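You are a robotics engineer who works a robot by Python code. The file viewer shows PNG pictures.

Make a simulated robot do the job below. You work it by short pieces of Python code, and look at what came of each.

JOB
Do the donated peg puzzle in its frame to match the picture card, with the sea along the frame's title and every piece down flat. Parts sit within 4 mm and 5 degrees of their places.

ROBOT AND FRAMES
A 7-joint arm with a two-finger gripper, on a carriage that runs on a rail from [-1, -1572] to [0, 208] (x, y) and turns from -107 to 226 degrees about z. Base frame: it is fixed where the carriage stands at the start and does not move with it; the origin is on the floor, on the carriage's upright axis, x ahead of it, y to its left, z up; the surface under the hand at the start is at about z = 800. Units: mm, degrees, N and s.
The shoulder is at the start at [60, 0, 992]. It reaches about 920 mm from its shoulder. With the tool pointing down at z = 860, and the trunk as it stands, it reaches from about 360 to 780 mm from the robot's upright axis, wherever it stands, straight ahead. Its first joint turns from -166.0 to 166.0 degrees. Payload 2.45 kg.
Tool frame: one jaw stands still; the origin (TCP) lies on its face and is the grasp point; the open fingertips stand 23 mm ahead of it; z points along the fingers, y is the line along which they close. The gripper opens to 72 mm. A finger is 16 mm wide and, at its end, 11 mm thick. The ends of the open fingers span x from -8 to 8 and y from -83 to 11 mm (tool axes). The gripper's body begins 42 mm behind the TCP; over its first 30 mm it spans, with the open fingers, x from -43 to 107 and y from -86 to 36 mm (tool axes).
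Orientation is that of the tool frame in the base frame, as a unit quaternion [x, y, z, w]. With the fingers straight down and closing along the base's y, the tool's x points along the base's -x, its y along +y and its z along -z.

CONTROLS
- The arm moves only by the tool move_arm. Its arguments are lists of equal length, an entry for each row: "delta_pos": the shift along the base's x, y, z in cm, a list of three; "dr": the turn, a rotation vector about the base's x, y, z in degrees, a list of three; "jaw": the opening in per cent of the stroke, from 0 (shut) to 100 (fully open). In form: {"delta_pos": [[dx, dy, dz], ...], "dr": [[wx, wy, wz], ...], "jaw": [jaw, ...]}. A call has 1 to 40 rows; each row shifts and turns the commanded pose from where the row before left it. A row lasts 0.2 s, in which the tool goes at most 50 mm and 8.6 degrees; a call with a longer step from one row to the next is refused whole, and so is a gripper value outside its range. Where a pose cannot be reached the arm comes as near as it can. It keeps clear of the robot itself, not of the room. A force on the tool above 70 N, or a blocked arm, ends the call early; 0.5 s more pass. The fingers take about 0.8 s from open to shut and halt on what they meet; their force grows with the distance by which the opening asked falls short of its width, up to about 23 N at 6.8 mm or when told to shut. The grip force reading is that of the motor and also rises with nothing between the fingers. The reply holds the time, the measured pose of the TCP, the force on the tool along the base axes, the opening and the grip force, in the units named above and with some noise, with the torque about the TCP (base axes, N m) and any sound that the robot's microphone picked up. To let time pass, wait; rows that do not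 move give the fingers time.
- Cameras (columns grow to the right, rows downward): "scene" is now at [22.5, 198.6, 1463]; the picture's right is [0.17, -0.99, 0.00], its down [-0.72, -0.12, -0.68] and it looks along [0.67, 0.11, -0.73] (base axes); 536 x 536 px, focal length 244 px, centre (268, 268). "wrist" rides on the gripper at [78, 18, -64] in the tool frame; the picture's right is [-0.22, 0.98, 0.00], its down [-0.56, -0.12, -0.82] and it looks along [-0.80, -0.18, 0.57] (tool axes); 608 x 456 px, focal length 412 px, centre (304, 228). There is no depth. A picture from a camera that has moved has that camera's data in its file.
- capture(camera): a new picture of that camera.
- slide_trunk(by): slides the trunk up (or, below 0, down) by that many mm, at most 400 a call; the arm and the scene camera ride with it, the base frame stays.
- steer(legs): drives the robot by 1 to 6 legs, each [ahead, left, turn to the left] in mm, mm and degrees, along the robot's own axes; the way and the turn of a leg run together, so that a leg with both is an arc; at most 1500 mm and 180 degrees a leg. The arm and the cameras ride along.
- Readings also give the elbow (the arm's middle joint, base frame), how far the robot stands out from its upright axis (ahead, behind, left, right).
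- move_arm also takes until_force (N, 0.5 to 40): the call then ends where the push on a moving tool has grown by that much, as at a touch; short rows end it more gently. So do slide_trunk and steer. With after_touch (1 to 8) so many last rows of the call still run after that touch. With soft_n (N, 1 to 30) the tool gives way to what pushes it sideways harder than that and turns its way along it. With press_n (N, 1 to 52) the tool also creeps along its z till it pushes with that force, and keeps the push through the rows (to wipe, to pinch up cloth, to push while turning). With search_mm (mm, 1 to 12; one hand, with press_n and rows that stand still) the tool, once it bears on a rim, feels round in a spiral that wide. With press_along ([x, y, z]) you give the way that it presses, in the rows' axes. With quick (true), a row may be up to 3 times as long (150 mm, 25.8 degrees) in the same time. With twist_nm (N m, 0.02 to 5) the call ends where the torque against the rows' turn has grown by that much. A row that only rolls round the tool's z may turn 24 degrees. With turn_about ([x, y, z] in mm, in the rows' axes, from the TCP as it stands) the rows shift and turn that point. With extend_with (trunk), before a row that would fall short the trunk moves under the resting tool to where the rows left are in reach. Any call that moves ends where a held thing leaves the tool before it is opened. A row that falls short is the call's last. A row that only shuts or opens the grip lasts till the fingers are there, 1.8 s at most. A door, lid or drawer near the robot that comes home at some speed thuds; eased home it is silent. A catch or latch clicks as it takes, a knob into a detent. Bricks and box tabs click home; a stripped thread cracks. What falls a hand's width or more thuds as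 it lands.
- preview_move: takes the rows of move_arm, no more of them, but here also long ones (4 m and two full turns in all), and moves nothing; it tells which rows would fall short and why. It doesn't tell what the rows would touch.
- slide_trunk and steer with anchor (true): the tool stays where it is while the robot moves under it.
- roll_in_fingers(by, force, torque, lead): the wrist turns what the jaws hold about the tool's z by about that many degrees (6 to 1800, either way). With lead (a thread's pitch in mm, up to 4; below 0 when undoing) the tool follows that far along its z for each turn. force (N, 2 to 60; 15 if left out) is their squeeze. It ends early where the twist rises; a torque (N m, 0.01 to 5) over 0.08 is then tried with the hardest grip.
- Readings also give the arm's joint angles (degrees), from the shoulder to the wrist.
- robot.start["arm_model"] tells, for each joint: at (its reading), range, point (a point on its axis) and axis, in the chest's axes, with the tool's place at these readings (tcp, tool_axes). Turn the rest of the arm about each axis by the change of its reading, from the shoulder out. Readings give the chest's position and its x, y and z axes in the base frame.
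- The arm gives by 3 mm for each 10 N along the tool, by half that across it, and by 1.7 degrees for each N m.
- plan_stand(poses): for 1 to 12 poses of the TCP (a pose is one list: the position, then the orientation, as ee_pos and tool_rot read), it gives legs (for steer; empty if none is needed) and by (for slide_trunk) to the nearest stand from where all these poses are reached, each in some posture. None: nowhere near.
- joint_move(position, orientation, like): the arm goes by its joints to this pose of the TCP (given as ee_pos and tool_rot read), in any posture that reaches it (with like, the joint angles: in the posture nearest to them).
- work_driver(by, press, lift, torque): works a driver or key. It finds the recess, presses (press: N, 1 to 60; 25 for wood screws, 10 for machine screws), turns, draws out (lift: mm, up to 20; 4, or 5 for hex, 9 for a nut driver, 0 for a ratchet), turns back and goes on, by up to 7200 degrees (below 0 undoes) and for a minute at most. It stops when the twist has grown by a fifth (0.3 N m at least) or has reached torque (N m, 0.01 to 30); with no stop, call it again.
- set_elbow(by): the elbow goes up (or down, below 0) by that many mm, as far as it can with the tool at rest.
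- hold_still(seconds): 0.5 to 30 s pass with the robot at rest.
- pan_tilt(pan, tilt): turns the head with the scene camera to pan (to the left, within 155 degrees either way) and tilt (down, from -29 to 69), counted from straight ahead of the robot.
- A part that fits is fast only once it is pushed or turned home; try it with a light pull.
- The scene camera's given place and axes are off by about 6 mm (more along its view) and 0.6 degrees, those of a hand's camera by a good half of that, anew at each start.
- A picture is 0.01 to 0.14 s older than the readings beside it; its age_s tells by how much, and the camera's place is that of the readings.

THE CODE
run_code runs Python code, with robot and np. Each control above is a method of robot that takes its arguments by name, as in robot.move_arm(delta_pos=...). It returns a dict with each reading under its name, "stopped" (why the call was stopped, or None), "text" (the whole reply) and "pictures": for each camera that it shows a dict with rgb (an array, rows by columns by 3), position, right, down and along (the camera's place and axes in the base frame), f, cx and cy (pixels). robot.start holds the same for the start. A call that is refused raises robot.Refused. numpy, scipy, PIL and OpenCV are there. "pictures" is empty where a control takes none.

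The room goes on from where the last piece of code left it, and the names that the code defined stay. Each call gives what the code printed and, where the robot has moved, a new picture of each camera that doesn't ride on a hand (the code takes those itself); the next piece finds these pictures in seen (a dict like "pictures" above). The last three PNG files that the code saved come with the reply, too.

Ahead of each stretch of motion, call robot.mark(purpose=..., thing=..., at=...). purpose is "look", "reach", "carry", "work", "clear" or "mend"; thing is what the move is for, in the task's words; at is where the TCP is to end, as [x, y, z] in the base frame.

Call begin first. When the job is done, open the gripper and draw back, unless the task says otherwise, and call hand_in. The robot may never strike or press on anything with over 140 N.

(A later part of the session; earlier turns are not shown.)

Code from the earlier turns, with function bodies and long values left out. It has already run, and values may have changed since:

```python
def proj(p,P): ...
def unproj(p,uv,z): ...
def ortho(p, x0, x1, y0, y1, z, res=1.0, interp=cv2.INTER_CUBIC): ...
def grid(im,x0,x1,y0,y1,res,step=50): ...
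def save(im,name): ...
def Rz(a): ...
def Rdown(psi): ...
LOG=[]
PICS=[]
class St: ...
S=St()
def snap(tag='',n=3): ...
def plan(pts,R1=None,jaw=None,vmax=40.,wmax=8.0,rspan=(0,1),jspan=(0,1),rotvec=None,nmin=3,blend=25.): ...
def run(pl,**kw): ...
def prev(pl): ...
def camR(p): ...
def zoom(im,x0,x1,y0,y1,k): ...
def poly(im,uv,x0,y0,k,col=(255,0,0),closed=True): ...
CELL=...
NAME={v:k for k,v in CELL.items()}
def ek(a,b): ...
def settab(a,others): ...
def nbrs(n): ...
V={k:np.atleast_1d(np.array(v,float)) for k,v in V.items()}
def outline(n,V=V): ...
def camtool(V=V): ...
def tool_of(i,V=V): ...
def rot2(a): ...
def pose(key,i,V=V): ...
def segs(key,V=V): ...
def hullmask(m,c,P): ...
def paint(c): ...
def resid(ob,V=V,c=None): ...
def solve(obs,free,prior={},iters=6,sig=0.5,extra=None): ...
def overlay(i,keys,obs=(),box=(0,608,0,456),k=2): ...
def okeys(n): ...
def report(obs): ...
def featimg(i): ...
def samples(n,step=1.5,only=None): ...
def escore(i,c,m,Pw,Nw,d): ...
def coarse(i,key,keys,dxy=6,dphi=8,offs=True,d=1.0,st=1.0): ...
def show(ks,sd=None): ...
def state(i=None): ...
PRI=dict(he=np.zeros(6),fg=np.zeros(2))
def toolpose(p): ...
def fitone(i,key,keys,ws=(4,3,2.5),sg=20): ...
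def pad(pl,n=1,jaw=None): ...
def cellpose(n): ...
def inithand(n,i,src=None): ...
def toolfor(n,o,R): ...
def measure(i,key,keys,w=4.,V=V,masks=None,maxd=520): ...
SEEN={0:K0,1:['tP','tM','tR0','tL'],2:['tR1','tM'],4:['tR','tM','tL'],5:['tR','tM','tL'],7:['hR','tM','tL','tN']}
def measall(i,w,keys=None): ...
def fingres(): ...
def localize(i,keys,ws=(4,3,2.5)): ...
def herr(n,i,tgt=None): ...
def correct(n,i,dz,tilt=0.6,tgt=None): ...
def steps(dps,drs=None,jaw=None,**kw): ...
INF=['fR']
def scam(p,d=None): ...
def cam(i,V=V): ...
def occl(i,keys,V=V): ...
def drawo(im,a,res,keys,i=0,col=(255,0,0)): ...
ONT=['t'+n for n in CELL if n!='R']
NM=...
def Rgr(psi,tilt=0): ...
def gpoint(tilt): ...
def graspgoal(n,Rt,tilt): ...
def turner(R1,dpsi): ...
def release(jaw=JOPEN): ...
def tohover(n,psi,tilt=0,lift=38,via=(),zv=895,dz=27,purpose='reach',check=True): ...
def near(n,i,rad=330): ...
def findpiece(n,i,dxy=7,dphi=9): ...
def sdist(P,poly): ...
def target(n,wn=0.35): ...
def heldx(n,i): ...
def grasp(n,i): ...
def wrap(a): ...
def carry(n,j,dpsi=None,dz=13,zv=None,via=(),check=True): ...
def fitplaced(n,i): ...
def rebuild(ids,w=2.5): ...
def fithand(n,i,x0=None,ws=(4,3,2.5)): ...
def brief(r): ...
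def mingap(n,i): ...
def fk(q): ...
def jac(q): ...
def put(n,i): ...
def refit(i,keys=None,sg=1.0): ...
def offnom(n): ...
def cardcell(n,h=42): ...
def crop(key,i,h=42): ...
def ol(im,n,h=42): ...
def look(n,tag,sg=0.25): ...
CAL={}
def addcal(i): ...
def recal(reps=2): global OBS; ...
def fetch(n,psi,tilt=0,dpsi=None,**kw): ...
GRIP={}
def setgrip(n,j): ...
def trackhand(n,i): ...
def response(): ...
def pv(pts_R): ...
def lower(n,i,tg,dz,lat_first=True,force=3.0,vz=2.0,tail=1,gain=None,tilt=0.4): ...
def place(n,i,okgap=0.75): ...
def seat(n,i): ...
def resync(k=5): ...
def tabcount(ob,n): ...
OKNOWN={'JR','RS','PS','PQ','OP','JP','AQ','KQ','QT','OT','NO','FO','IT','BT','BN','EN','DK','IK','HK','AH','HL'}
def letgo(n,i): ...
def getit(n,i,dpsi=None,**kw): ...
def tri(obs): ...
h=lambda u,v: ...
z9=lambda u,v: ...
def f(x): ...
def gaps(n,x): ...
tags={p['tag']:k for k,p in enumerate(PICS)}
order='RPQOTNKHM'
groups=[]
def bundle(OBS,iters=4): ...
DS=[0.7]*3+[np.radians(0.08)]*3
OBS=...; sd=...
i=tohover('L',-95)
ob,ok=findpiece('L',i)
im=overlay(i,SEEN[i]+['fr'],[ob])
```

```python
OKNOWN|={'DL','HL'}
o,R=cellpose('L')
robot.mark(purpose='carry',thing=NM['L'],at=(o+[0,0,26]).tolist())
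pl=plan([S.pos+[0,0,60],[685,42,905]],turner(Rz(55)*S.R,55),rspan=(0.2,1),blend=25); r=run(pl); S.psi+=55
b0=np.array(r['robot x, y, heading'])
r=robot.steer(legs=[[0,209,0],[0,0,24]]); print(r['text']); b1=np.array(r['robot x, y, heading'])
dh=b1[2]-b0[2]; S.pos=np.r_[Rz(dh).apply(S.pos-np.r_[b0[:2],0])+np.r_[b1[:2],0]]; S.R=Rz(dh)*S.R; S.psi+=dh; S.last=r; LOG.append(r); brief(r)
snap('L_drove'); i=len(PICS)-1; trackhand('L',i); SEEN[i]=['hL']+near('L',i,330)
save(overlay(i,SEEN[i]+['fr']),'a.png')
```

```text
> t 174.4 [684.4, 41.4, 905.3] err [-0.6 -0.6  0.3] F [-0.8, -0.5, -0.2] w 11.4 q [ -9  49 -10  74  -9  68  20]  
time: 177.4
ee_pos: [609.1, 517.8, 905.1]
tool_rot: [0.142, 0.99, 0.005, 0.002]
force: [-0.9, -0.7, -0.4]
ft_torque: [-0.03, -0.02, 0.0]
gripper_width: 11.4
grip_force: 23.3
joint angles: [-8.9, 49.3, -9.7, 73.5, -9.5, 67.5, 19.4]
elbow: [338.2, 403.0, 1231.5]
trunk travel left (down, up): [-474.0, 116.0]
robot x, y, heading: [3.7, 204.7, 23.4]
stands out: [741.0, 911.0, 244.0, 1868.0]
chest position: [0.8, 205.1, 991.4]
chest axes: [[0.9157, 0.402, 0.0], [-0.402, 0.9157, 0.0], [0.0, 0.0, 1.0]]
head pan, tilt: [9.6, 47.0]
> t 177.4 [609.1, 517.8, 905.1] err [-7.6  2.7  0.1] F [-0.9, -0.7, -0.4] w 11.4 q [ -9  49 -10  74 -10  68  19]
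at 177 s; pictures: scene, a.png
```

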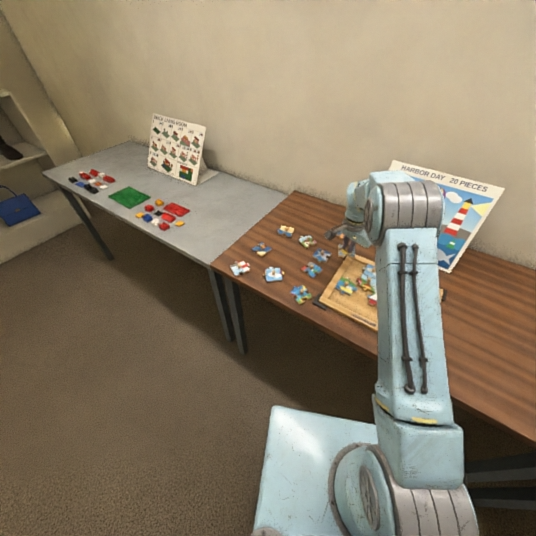

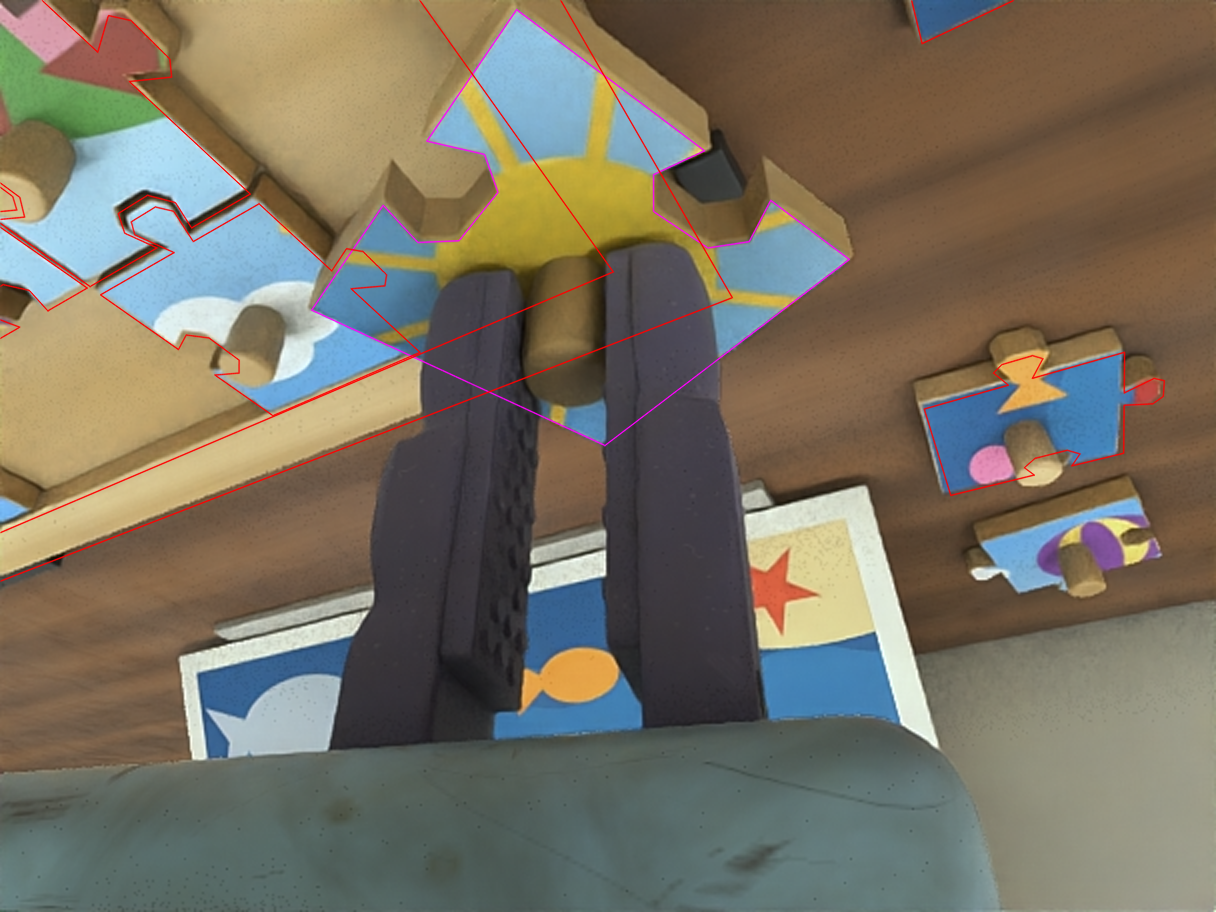

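```python
S.pos=np.array(r['ee_pos'])+[0.4,0.6,-0.2]; S.R=Rz(0.35)*S.R; S.psi+=0.35
V['d%d'%i]=np.zeros(6)
for w in (8,5,3,2.5):
    obs=[o for o in measall(i,w,SEEN[i]) if o['key'][0]=='f']
    solve(obs,{'d%d'%i:[3,3,1]+[np.radians(0.15)]*3},{'d%d'%i:np.zeros(6)})
report(obs); show(['d%d'%i])
for n in 'BA':
    k='t'+n; coarse(i,k,SEEN[i]+['tA'],dxy=5,dphi=6)
    for w in (3,2.5):
        ob=measure(i,k,SEEN[i]+['tA'],w); solve([ob],{k:10})
    report([ob]); print(k,V[k],{x:float(V[x][0]) for x in okeys(n)})
print('card corner',tri([(i,h(868,484)),(72,h(78,596)),(77,h(60,637))]), unproj(cam(i),np.array(h(868,484)),809.))
save(overlay(i,['tA','tB'],box=(400,608,140,380),k=4),'a.png'); IDR=i
n='L'; o,R=target(n); ta,Ra=tool_of(i); oh,Rh=pose('hL',i); d0=wrap(R.as_rotvec(degrees=True)[2]-heldx(n,i)[2]); print(d0)
t=o+[0,0,14]-Rz(d0).apply(oh-ta)+(S.pos-ta)
pl=plan([np.r_[t[:2],898],t],turner(Rz(d0)*S.R,d0),rspan=(0,0.85),blend=25); prev(pl)
r=run(pad(pl,2)); S.psi+=d0; i=look('L','above'); herr('L',i); show(['d%d'%i])
save(overlay(i,SEEN[i]+['fr'],PICS[i]['obs']),'b.png')
```

```text
fQ@90:36/36 0.44 fK@90:112/116 0.27 fH@90:136/138 0.20 fr@90:142/143 0.11
d90 [ 1.05  0.    0.33 -0.04 -0.14  0.06] 
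tB@90:177/186 0.64
tB [785.04 571.83  86.47] {'oBT': 4.080967776899374, 'oBG': 2.0, 'oBN': 5.856075123985017}
tA@90:178/180 0.41
tA [878.44 579.6  188.25] {'oAH': 0.8879877676332499, 'oAQ': 5.901067250234271, 'oAS': -6.0}
card corner (array([797.68, 520.55, 806.61]), [array([0. , 0.1]), array([0.3, 0.2]), array([-0.3, -0.3])]) [793.73 521.08 809.  ]
target off nominal [-0.16 -0.31  0.23] {'wall': 1.32, 'H': 1.05}
67.17481131059867
12 rows: every row is in reach
> t 180.3 [625.5, 467.4, 858.0] err [ 1.2 -0.4  2.4] F [0.4, 0.4, -1.3] w 11.4 q [  5  52   7  77 -23  60 -40]  
piece - place [-0.22 -0.59 15.12] turn [0.06 0.17 0.04]
d91 [-0.51 -0.44 -0.7   0.02 -0.06  0.  ]
at 180 s; pictures: scene, a.png, b.png
```

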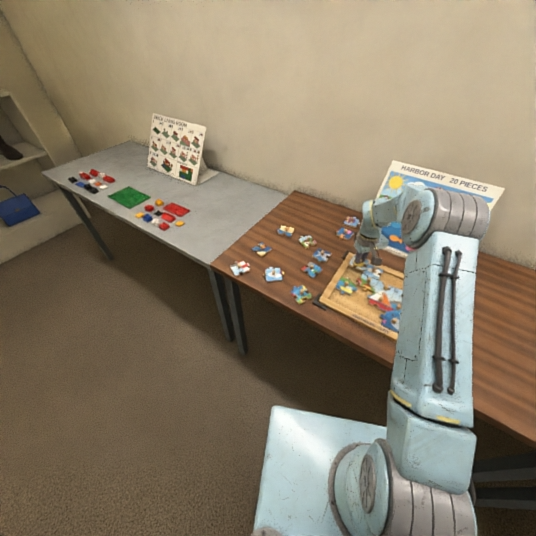

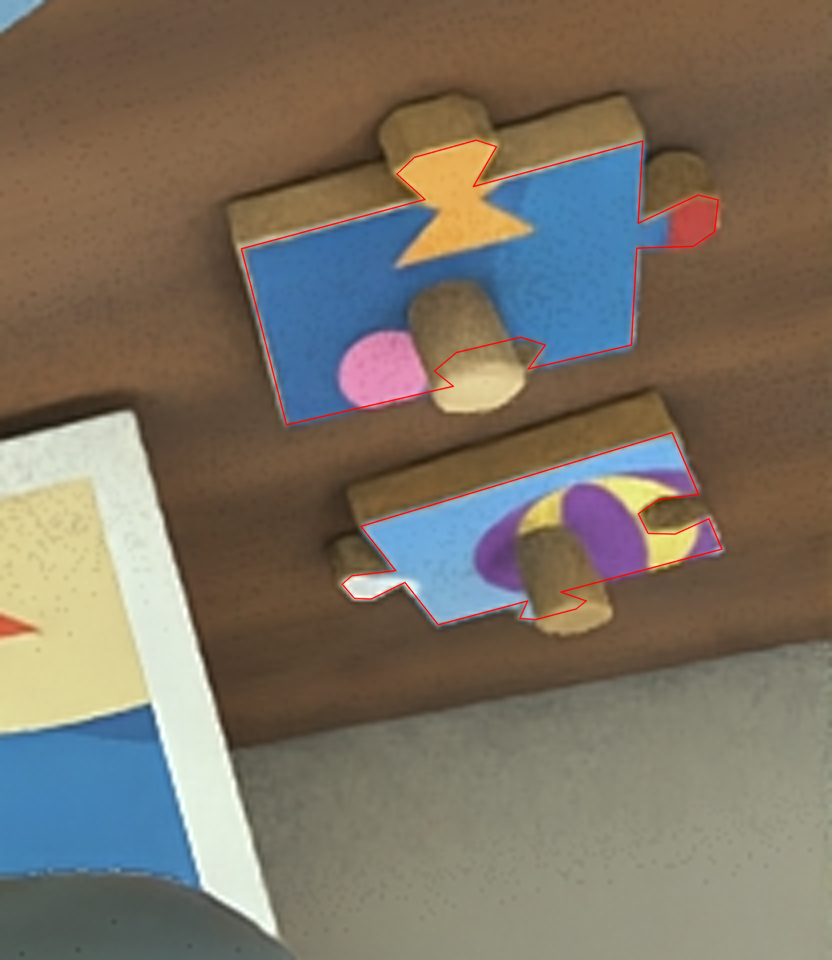

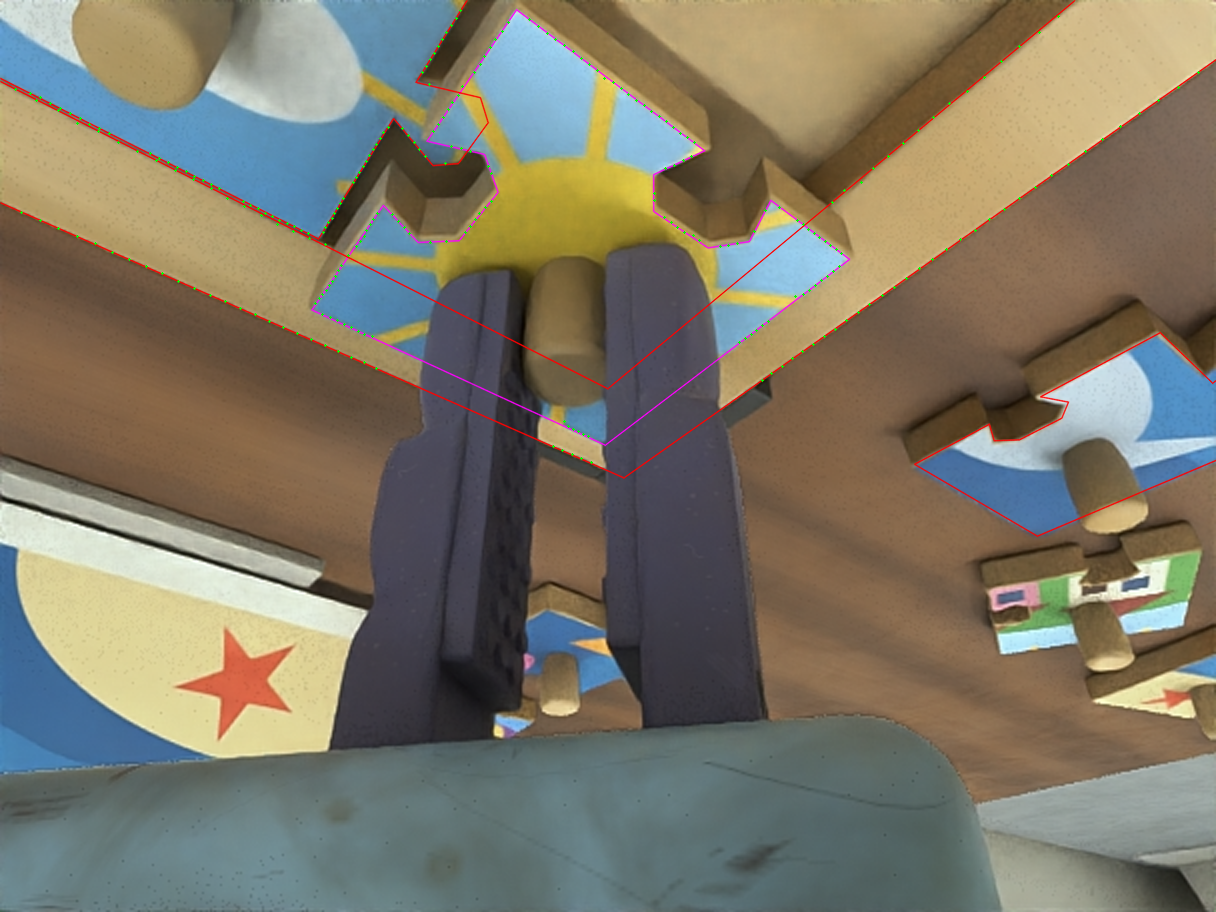

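```python
i,ok=put('L',i)
```

```text
target off nominal [-0.19 -0.32  0.2 ] {'wall': 1.36, 'H': 1.07}
piece - place [-0.03 -0.27 15.12] turn [ 0.06  0.17 -0.16]
{'wall': 1.47, 'H': 1.09}
> t 181.4 [625.4, 467.2, 854.0] err [ 1.1 -0.8  2. ] F [0.1, 0.3, -0.7] w 11.4 q [  5  52   7  77 -23  60 -40]  
target off nominal [-0.17 -0.33  0.22] {'wall': 1.34, 'H': 1.04}
piece - place [ 0.05 -0.28 11.39] turn [ 0.1   0.15 -0.2 ]
{'wall': 1.38, 'H': 1.13}
> t 182.8 [625.0, 468.0, 847.0] err [ 0.7 -0.2  0.9] F [0.7, 0.7, 0.7] w 11.4 q [  5  53   7  77 -22  59 -39]  
piece - place [ 0.31 -0.07  5.45] turn [ 0.09  0.1  -0.19]
{'wall': 1.12, 'H': 1.35}
> t 184.1 [624.9, 468.7, 843.9] err [ 1.2 -0.1  1.2] F [-0.3, 0.1, -0.3] w 11.4 q [  5  53   7  77 -23  58 -39]  
piece - place [0.37 0.1  1.71] turn [-0.32 -0.26  0.35]
> t 185.6 [625.2, 468.4, 841.9] err [ 1.6 -0.3  2.5] F [0.1, 0.3, 0.2] w 11.4 q [  5  53   7  77 -23  58 -39] stopped in row 5: the force on the tool  
piece - place [0.46 0.34 0.17] turn [-0.07 -0.14  0.3 ]
> t 186.2 [625.1, 468.5, 841.8] err [ 1.5 -0.2 -0.1] F [-0.2, -0.1, 0.1] w 27.4 q [  5  53   7  77 -23  58 -39]  
fL@96:136/141 0.19 fH@96:77/79 0.13 fr@96:106/110 0.23
L lies off nominal by [0.45 0.22 0.31] shift at release (tool) [-0.05 -0.67 -0.  ] {'wall': 0.67, 'H': 1.24}
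R[-0.7 -0.1 -0.3] P[-0.6 -0.4 -0.3] Q[-0.7 -0.   0.1] O[-0.2 -0.2 -0.1] T[-0.5 -0.4 -0.1] N[0.  0.1 0.4] K[-0.7 -0.5  0. ] H[ 0.4 -0.6  0.1] M[-0.5  0.3 -0.1] L[0.4 0.3 0.3]
at 186 s; pictures: scene, c.png
```

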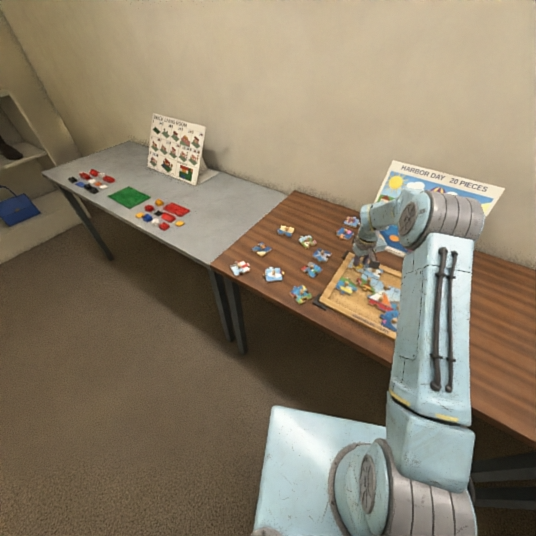

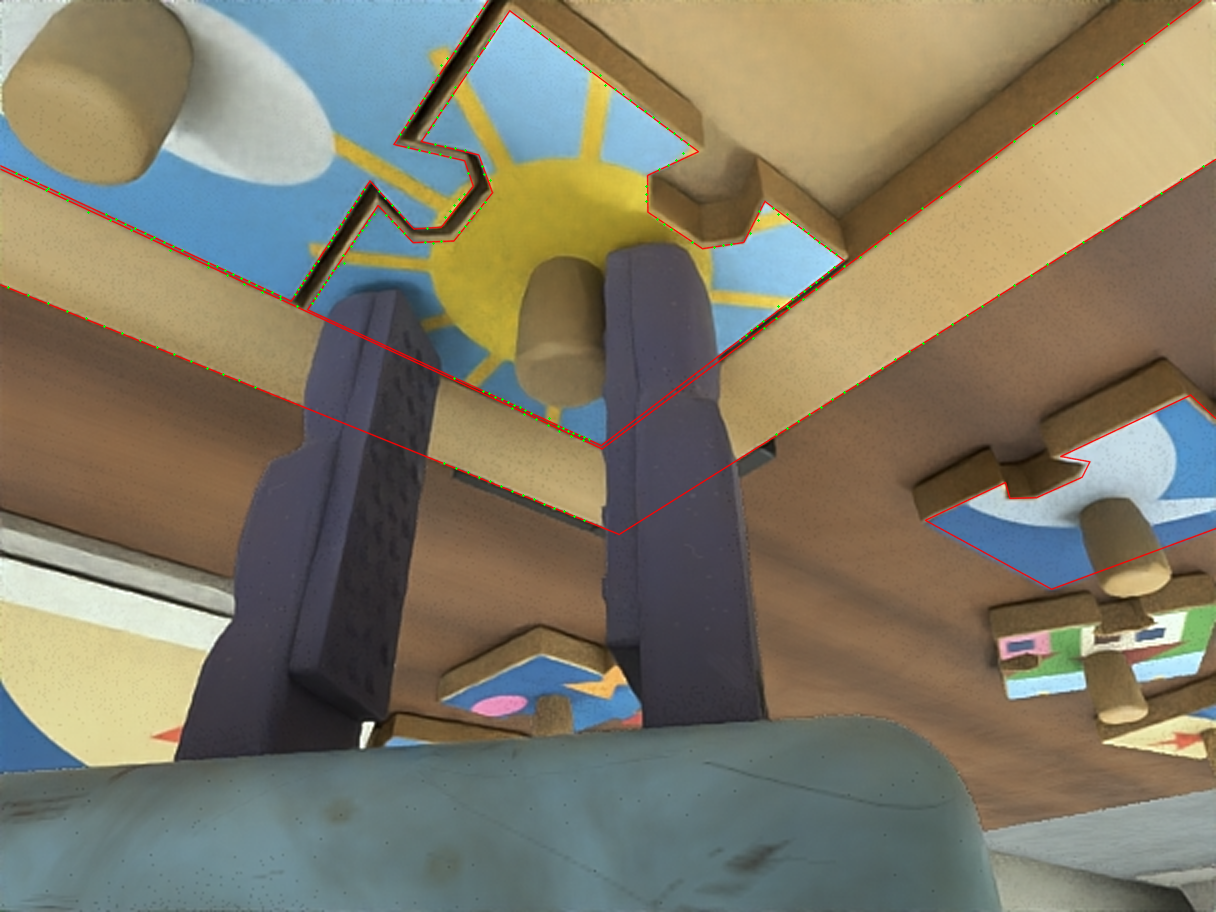

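```python
i=fetch('J',10)
```

```text
> t 189.8 [385.7, 819.1, 864.5] err [ 0.1 -0.6  1.3] F [-0.8, 0.5, -0.4] w 27.4 q [-39  60  -4  58 -16  73  28]  
tJ@97:148/148 0.19
tJ [ 386.55  814.29 -117.39] moved [-0.45  2.29 -0.39] {'oJR': np.float64(-4.8), 'oJP': np.float64(-0.8), 'oFJ': np.float64(1.3)}
> t 191.0 [385.0, 822.2, 834.9] err [-0.1 -0.2 -0.6] F [-0.2, -0.5, 0.3] w 27.4 q [-39  63  -4  57 -15  70  29]  
grip error (tool) [ 0.55 -0.18 -1.33]
tJ@98:131/135 0.87
Traceback (most recent call last):
  File "code54", line 1, in <module>
    i=fetch('J',10)
  File "code37", line 8, in fetch
    return getit(n,i,dpsi)
  File "code45", line 20, in getit
    j=grasp(n,i); setgrip(n,j); c1=tabcount(measure(j,'h'+n,['h'+n],2.5),n)
  File "code25", line 33, in grasp
    if abs(e[0])>2.5 or not -3.5<e[1]<1.8 or np.median(np.abs(resid(ob)))>0.8 or len(ob['si'])<0.55*ob['n0']: raise RuntimeError('peg not where expected')
                                                                                                              ^^^^^^^^^^^^^^^^^^^^^^^^^^^^^^^^^^^^^^^^^^^^
RuntimeError: peg not where expected
at 191 s; pictures: scene, a.png
```

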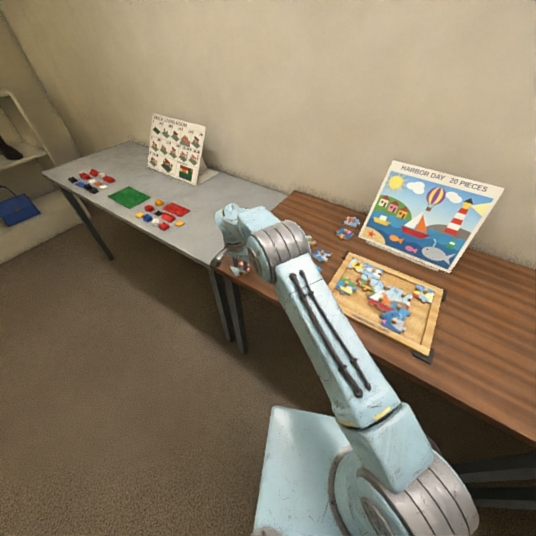

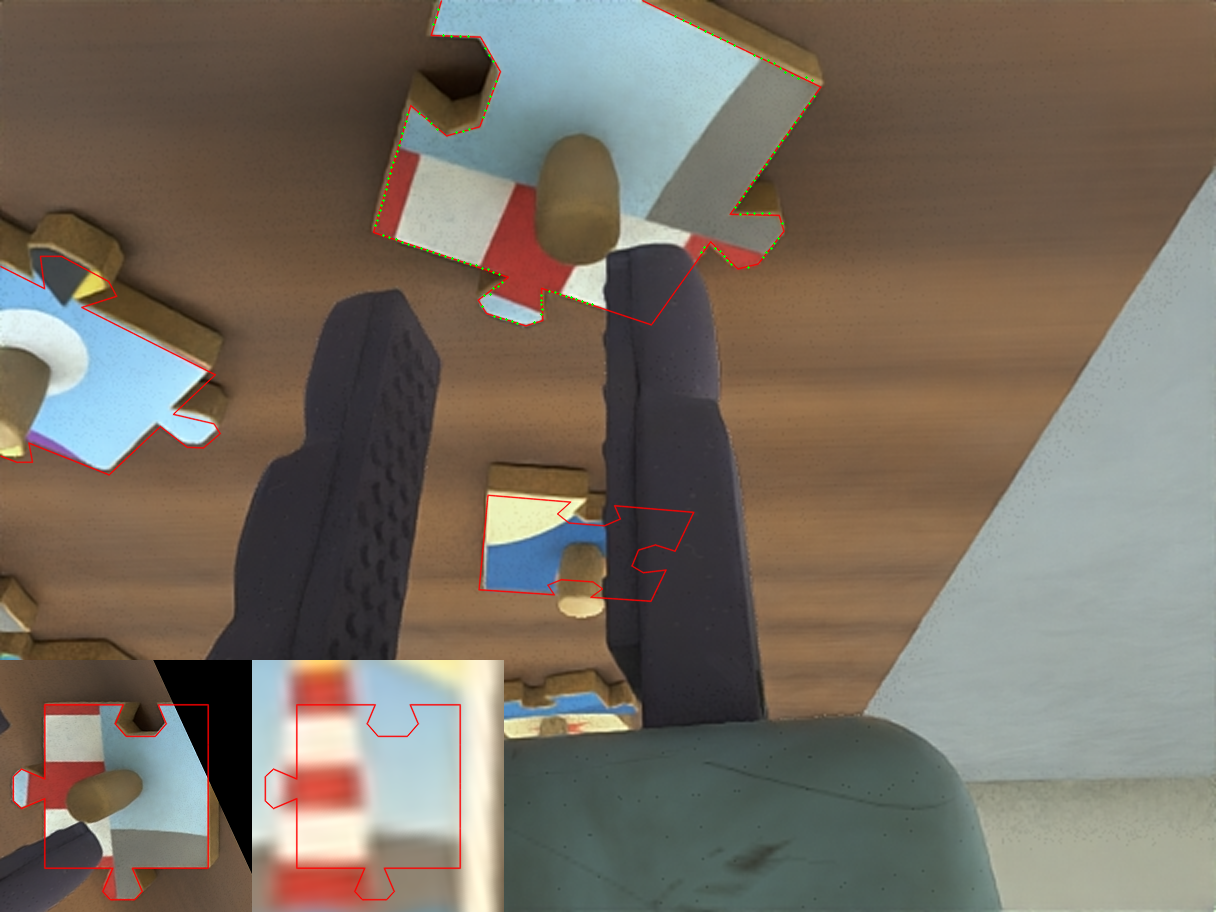

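```python
def gpoint(tilt):
    th=np.radians(abs(tilt)); h=11.4+0.6*np.sin(th); k=(h-3.9+1.2*np.sin(th)-8*np.sin(th))/np.cos(th)
    return h,np.array([0,-7.8,23-k])
def close(n):
    snap(n+'_pre',2); j=len(PICS)-1; k='t'+n; V['d%d'%j]=np.zeros(6)
    for w in (7,4,3):
        ob=measure(j,k,[k],w); solve([ob],{k:20,'d%d'%j:[1e-7,1e-7,1.5,1e-7,1e-7,1e-7]},{'d%d'%j:np.zeros(6)})
    t,Rt=tool_of(j); e=Rt.inv().apply(graspgoal(n,Rt,S.tilt)-t); print('grip error (tool)',e); report([ob])
    if abs(e[0])>2.8 or not -3.5<e[1]<2.2 or abs(e[2])>3.2 or np.median(np.abs(resid(ob)))>0.6 or len(ob['si'])<0.5*ob['n0']: raise RuntimeError('peg not where expected')
    r=steps([[0,0,0]],jaw=[0])
    if not 9.5<r['gripper_width']<14: raise RuntimeError('grip width')
    snap(n+'_grip'); V['d%d'%(j+1)]=V['d%d'%j].copy(); j=j+1; inithand(n,j); ONT.remove(k)
    return j
def grasp(n,i):
    t,Rt=tool_of(i); tgt=S.pos+(graspgoal(n,Rt,S.tilt)-t)
    run(pad(plan([np.r_[tgt[:2],tgt[2]+15],tgt],vmax=11,blend=8),1))
    return close(n)
def aftergrip(n,i,j):
    c0=tabcount(measure(i,'t'+n,['t'+n],2.5),n); setgrip(n,j); c1=tabcount(measure(j,'h'+n,['h'+n],2.5),n)
    print({x:(float(round(V['o'+x][0],1)),c0[x],c1[x],x in OKNOWN) for x in c0}); OKNOWN.update(x for x in c0 if max(c0[x],c1[x])>=6)
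def bring(n,j,dpsi=None,**kw):
    i=carry(n,j,dpsi,dz=14,**kw); herr(n,i)
    save(overlay(i,SEEN[i]+['fr'],PICS[i]['obs']),'b.png'); return i
def getit(n,i,dpsi=None,**kw):
    j=grasp(n,i); aftergrip(n,i,j); return bring(n,j,dpsi,**kw)
j=close('J'); aftergrip('J',97,j); i=bring('J',j)
```

```text
grip error (tool) [-0.08 -0.4  -0.91]
tJ@99:133/135 0.12
> t 191.8 [383.9, 823.3, 836.4] err [-1.2  0.9  0.9] F [-0.3, 0.3, 0.2] w 11.0 q [-39  63  -4  57 -15  71  29]  
hJ [ 0.67 -5.69 25.4  -0.13  0.29 -0.58] 132/132 0.13
{'JR': (-4.8, 14, 14, True), 'JP': (-0.8, 12, 0, True), 'FJ': (1.7, 12, 7, False)}
target off nominal [-0.62 -0.13 -0.1 ] {'wall': 1.24, 'R': 1.28, 'P': 1.12}
> t 197.3 [568.6, 236.3, 855.0] err [ 0.8 -0.9 -0.3] F [0.2, 0.3, -0.8] w 11.0 q [  39   43   24  103  -37   46 -117]  
piece - place [-1.15 -0.99 13.67] turn [-0.29  0.45 -0.48]
at 197 s; pictures: scene, b.png
```

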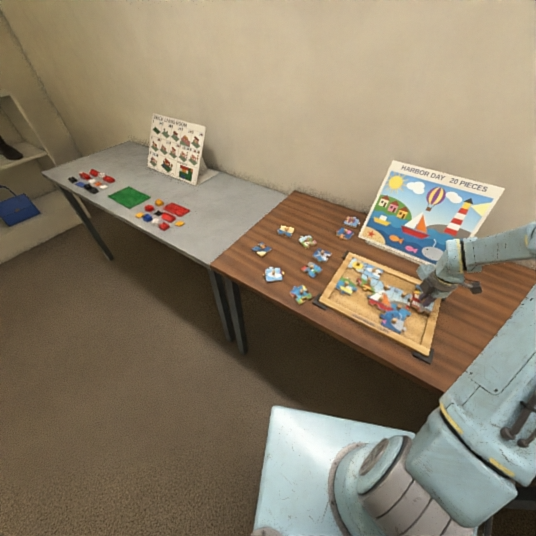

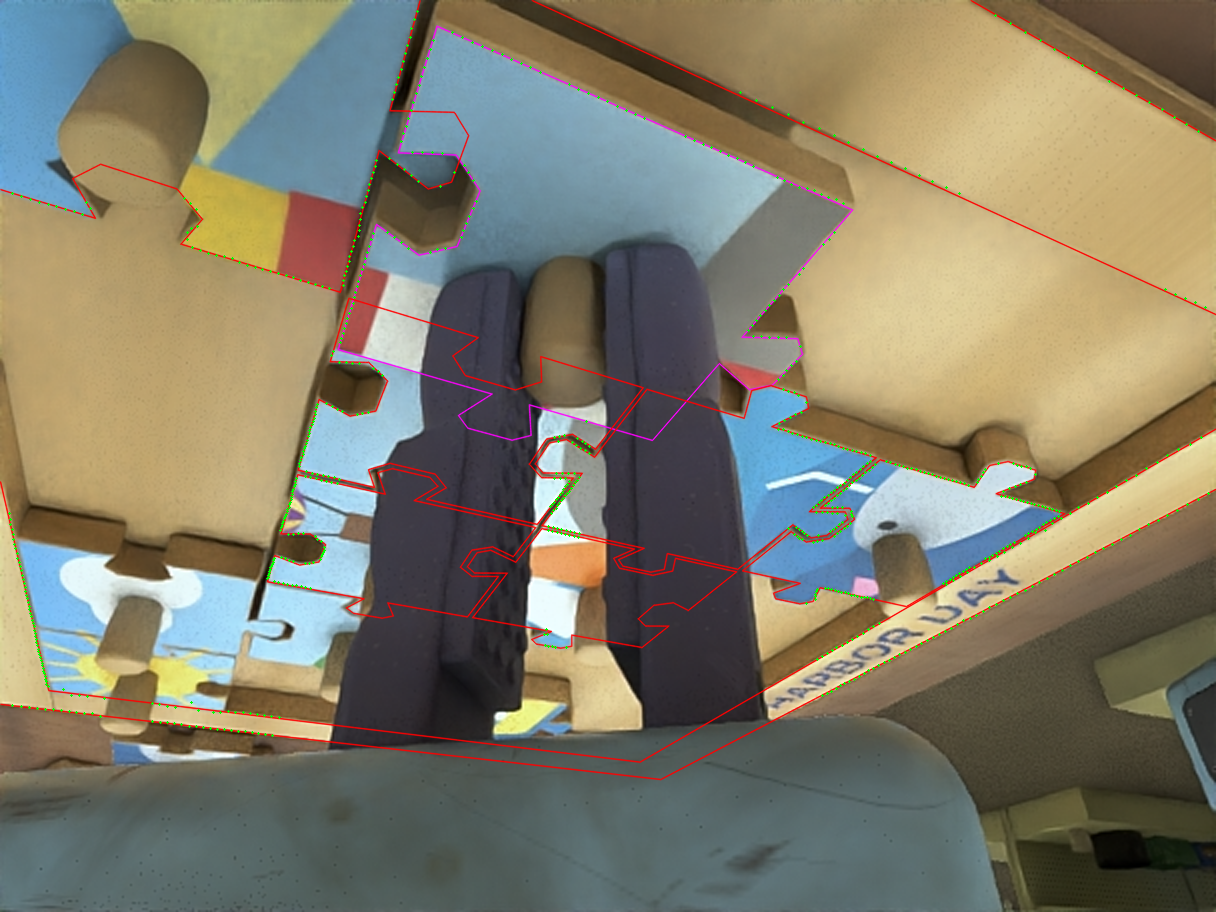

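```python
i,ok=put('J',i)
```

```text
target off nominal [-0.65 -0.06 -0.07] {'wall': 1.31, 'R': 1.23, 'P': 1.15}
piece - place [-0.5  -0.92 13.67] turn [-0.29  0.45 -0.41]
{'wall': 0.19, 'R': 0.24, 'P': 1.33}
> t 198.4 [566.9, 237.4, 852.6] err [-1.2 -0.4 -0.5] F [-0.3, -0.6, -0.2] w 11.0 q [  39   43   24  104  -37   45 -117]  
target off nominal [-0.59 -0.02 -0.02] {'wall': 1.37, 'R': 1.15, 'P': 1.17}
piece - place [-0.43  0.39 12.08] turn [-0.03  0.03  0.02]
{'wall': 1.77, 'R': 1.54, 'P': 0.77}
> t 200.2 [567.2, 237.3, 846.7] err [-1.2 -0.4  0.2] F [-0.1, -0.8, 0.4] w 11.0 q [  39   43   23  104  -38   44 -116]  
piece - place [ 0.22 -0.06  5.28] turn [-0.03  0.    0.07]
{'wall': 1.3, 'R': 1.28, 'P': 1.38}
> t 201.4 [566.7, 238.3, 843.0] err [-1.8  1.  -0.2] F [0.3, 0.1, -0.4] w 11.0 q [  39   44   23  104  -38   44 -116]  
piece - place [-0.11  0.89  1.85] turn [0.03 0.01 0.06]
> t 203.2 [566.5, 237.9, 841.8] err [-2.1  1.   2. ] F [-0.4, 0.0, 0.2] w 11.0 q [  39   44   23  104  -38   44 -116] stopped in row 6: the force on the tool  
piece - place [-0.61  0.04  0.12] turn [-0.11 -0.09  0.02]
> t 203.8 [566.5, 237.9, 841.8] err [-2.1  1.   0. ] F [0.5, 0.6, -0.2] w 27.4 q [  39   44   23  104  -38   44 -116]  
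fJ@106:135/138 0.14 fR@106:71/73 0.22 fP@106:76/76 0.12 fQ@106:72/74 0.36 fO@106:111/114 0.21 fT@106:78/99 0.40 fN@106:141/142 0.30 fK@106:54/66 0.15 fH@106:64/64 0.24 fr@106:178/200 0.23
J lies off nominal by [-0.41  0.15  0.23] shift at release (tool) [-0.11 -0.83 -0.  ] {'wall': 1.45, 'R': 1.44, 'P': 1.2}
R[-0.3  0.4  0.5] P[-0.5  0.1 -0.2] Q[-0.7  0.   0.1] O[-0.1  0.   0.3] T[-0.5 -0.2  0. ] N[-0.1 -0.   0.7] K[-0.8 -0.   0.4] H[ 0.2 -0.7  0. ] M[-0.5  0.3 -0.1] L[0.4 0.3 0.3] J[-0.3  0.2  0.2]
at 204 s; pictures: scene, c.png
```

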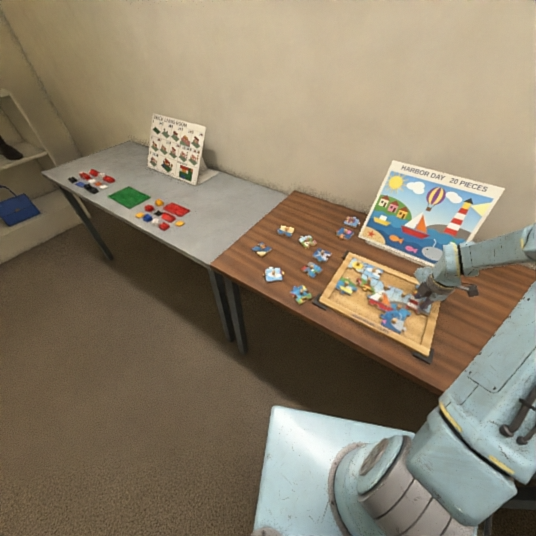

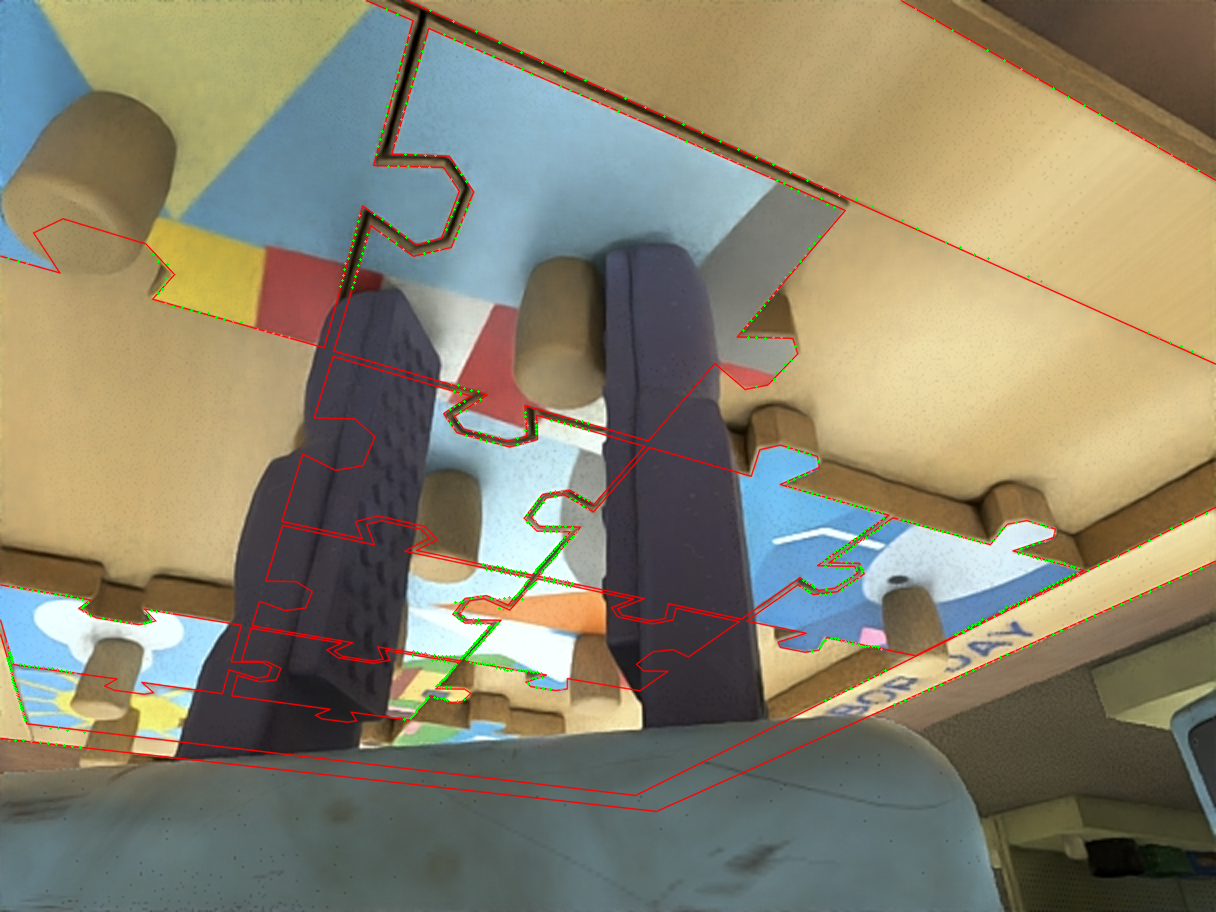

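```python
i=fetch('F',120)
```

```text
> t 206.8 [518.3, 589.0, 862.8] err [-0.9  0.9 -1. ] F [-0.2, 0.2, 0.1] w 27.4 q [ -1  49  22  86 -37  58 -82]  
tF@107:142/142 0.13
tF [525.71 595.73  76.43] moved [-0.29  3.73 -1.57] {'oFJ': np.float64(1.6), 'oFO': np.float64(2.4), 'oEF': np.float64(3.7)}
> t 207.9 [518.7, 592.2, 836.4] err [-1.3  1.3 -0.6] F [0.7, -0.1, 0.7] w 27.4 q [ -1  52  21  86 -37  55 -80]  
grip error (tool) [-1.1  -0.13  0.5 ]
tF@108:115/118 0.18
> t 208.7 [518.6, 592.1, 836.8] err [-1.4  1.2 -0.2] F [0.7, -0.1, 0.3] w 11.9 q [ -1  52  21  86 -37  55 -80]  
hF [-0.98 -5.86 26.64 -0.12 -0.05  0.18] 122/122 0.14
{'FJ': (1.6, 3, 0, True), 'FO': (2.4, 4, 0, True), 'EF': (3.6, 7, 14, False)}
target off nominal [-0.29  0.06  0.03] {'wall': 1.46, 'J': 1.4, 'O': 1.27}
> t 212.4 [511.4, 243.1, 856.4] err [-0.7 -0.7 -0.1] F [-0.9, -0.4, -0.3] w 11.9 q [ 25  35   5 116 -14  34 -46]  
fR@110:70/70 0.21 fP@110:53/55 0.12 fQ@110:117/124 0.14 fO@110:112/117 0.36 fT@110:181/184 0.30 fN@110:100/100 0.17 fJ@110:67/71 0.24 fr@110:244/256 0.18 hF@110:89/121 0.27
piece - place [-1.58  0.45 14.24] turn [-0.17  0.06  0.47]
at 212 s; pictures: scene, a.png, b.png
```

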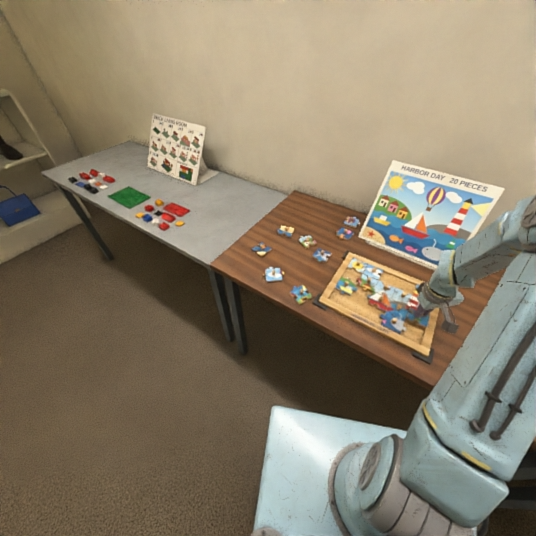

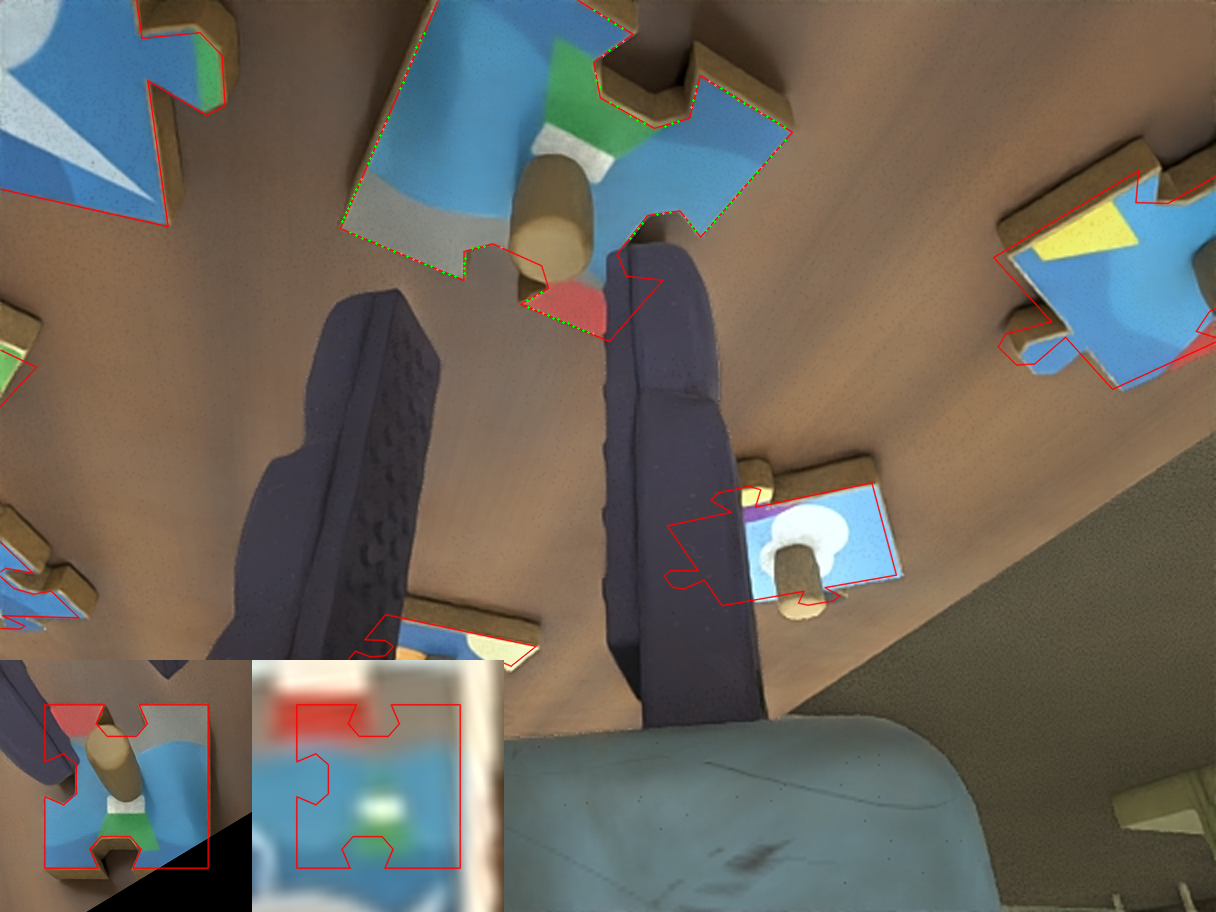

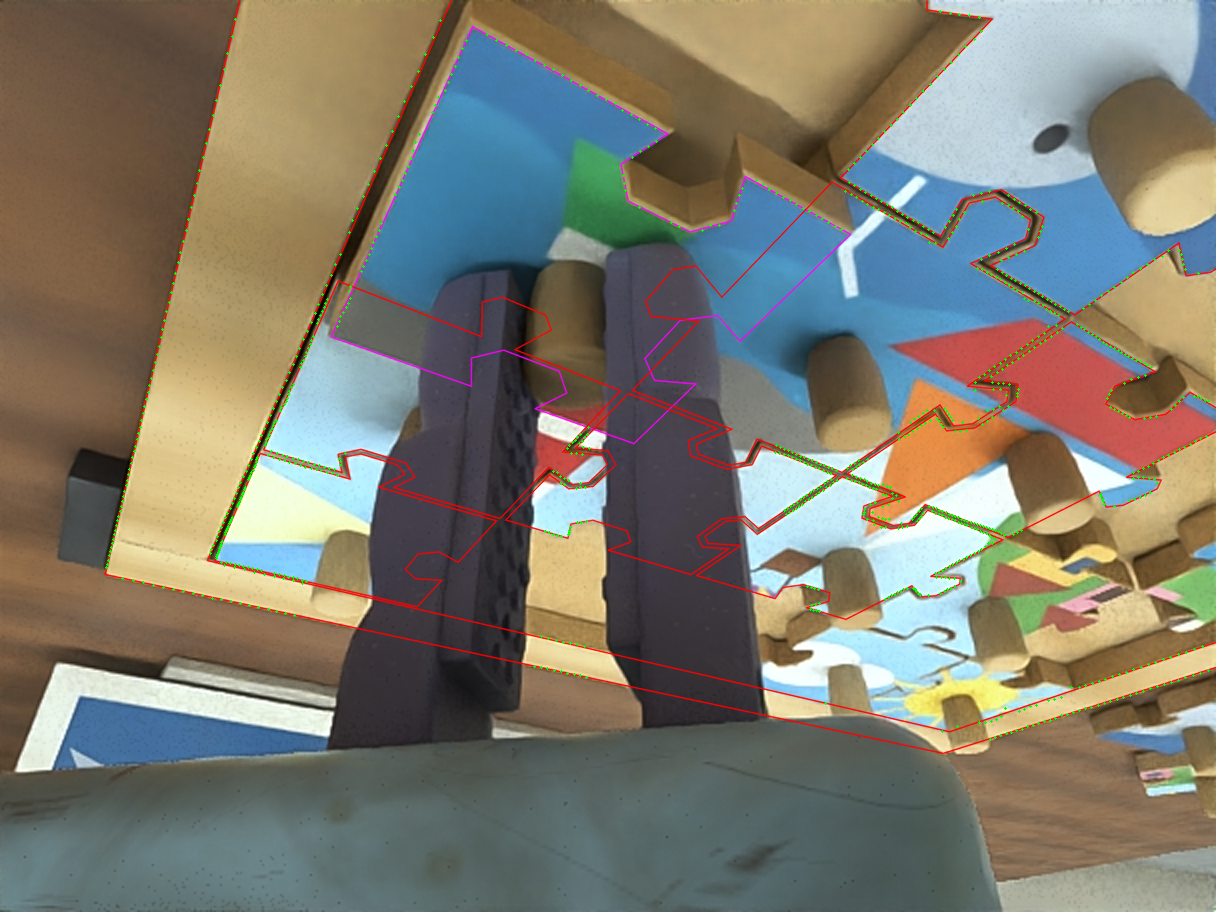

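```python
i,ok=put('F',i)
```

```text
target off nominal [-0.38  0.1   0.  ] {'wall': 1.51, 'J': 1.33, 'O': 1.44}
piece - place [-1.2   0.35 14.24] turn [-0.17  0.06  0.47]
{'wall': 1.63, 'J': 0.52, 'O': 0.15}
> t 213.5 [511.4, 244.5, 852.6] err [-1.7  1.  -1.1] F [0.6, -0.2, -0.2] w 11.9 q [ 25  36   4 116 -14  34 -45]  
in-hand change [ 0.04  0.1  -0.14  0.46  0.01  0.3 ] res 0.29 87
target off nominal [-0.36  0.12 -0.02] {'wall': 1.52, 'J': 1.36, 'O': 1.48}
piece - place [-1.23  0.13 10.69] turn [0.26 0.13 0.2 ]
{'wall': 1.57, 'J': 0.85, 'O': 0.41}
> t 214.4 [514.3, 244.6, 853.6] err [0.4 1.1 0.3] F [-0.5, -0.5, 0.5] w 11.9 q [ 25  36   4 115 -14  34 -46]  
target off nominal [-0.35  0.14 -0.02] {'wall': 1.54, 'J': 1.38, 'O': 1.46}
piece - place [ 0.19 -0.17 10.77] turn [0.26 0.17 0.19]
{'wall': 1.3, 'J': 1.24, 'O': 1.52}
> t 215.8 [511.6, 242.2, 848.4] err [-2.2 -1.4  0.3] F [0.6, 0.8, -1.1] w 11.9 q [ 25  36   4 115 -14  33 -45]  
in-hand change [ 0.19  0.04 -0.19  0.35  0.32  0.14] res 0.31 89
piece - place [-0.13 -0.32  5.3 ] turn [0.6  0.49 0.34]
{'wall': 1.07, 'J': 1.45, 'O': 1.06}
> t 217.0 [513.6, 243.5, 843.6] err [-0.  -0.6 -1.1] F [0.1, 0.5, -0.6] w 11.9 q [ 25  37   4 115 -14  32 -44]  
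fR@114:64/64 0.22 fP@114:58/60 0.11 fQ@114:125/133 0.20 fO@114:107/112 0.25 fT@114:154/158 0.25 fN@114:92/92 0.13 fK@114:141/177 0.20 fJ@114:66/67 0.19 fr@114:208/226 0.14 hF@114:106/122 0.40
piece - place [ 0.8  -0.84  1.92] turn [-0.07  0.12 -0.23]
> t 218.5 [513.4, 243.5, 842.2] err [ 0.1 -0.8  1. ] F [-0.2, -0.2, -0.8] w 11.9 q [ 25  37   4 115 -13  32 -44] stopped in row 5: the force on the tool  
piece - place [ 0.85 -0.51  0.28] turn [ 0.08  0.26 -0.3 ]
> t 219.1 [513.4, 243.5, 842.2] err [ 0.1 -0.8  0. ] F [0.5, -0.4, -0.2] w 27.3 q [ 25  37   4 115 -13  32 -44]  
fF@116:110/117 0.15 fR@116:54/54 0.29 fP@116:75/77 0.13 fQ@116:125/131 0.17 fO@116:129/132 0.24 fT@116:153/157 0.29 fN@116:91/91 0.13 fK@116:132/177 0.24 fJ@116:48/63 0.38 fr@116:198/211 0.15
F lies off nominal by [ 0.8  -0.38  0.02] shift at release (tool) [-0.2  -0.48  0.  ] {'wall': 1.01, 'J': 0.57, 'O': 0.94}
R[0.1 0.1 0.2] P[-0.4 -0.  -0.1] Q[-0.8  0.2 -0.2] O[-0.1  0.2  0.4] T[-0.7  0.4  0. ] N[-0.3  0.5  0.4] K[-0.9  0.3 -0.2] H[ 0.2 -0.7  0. ] M[-0.5  0.3 -0.1] L[0.4 0.3 0.3] J[ 0.3 -0.1 -0. ] F[ 0.8 -0.4  0. ]
at 219 s; pictures: scene, c.png
```

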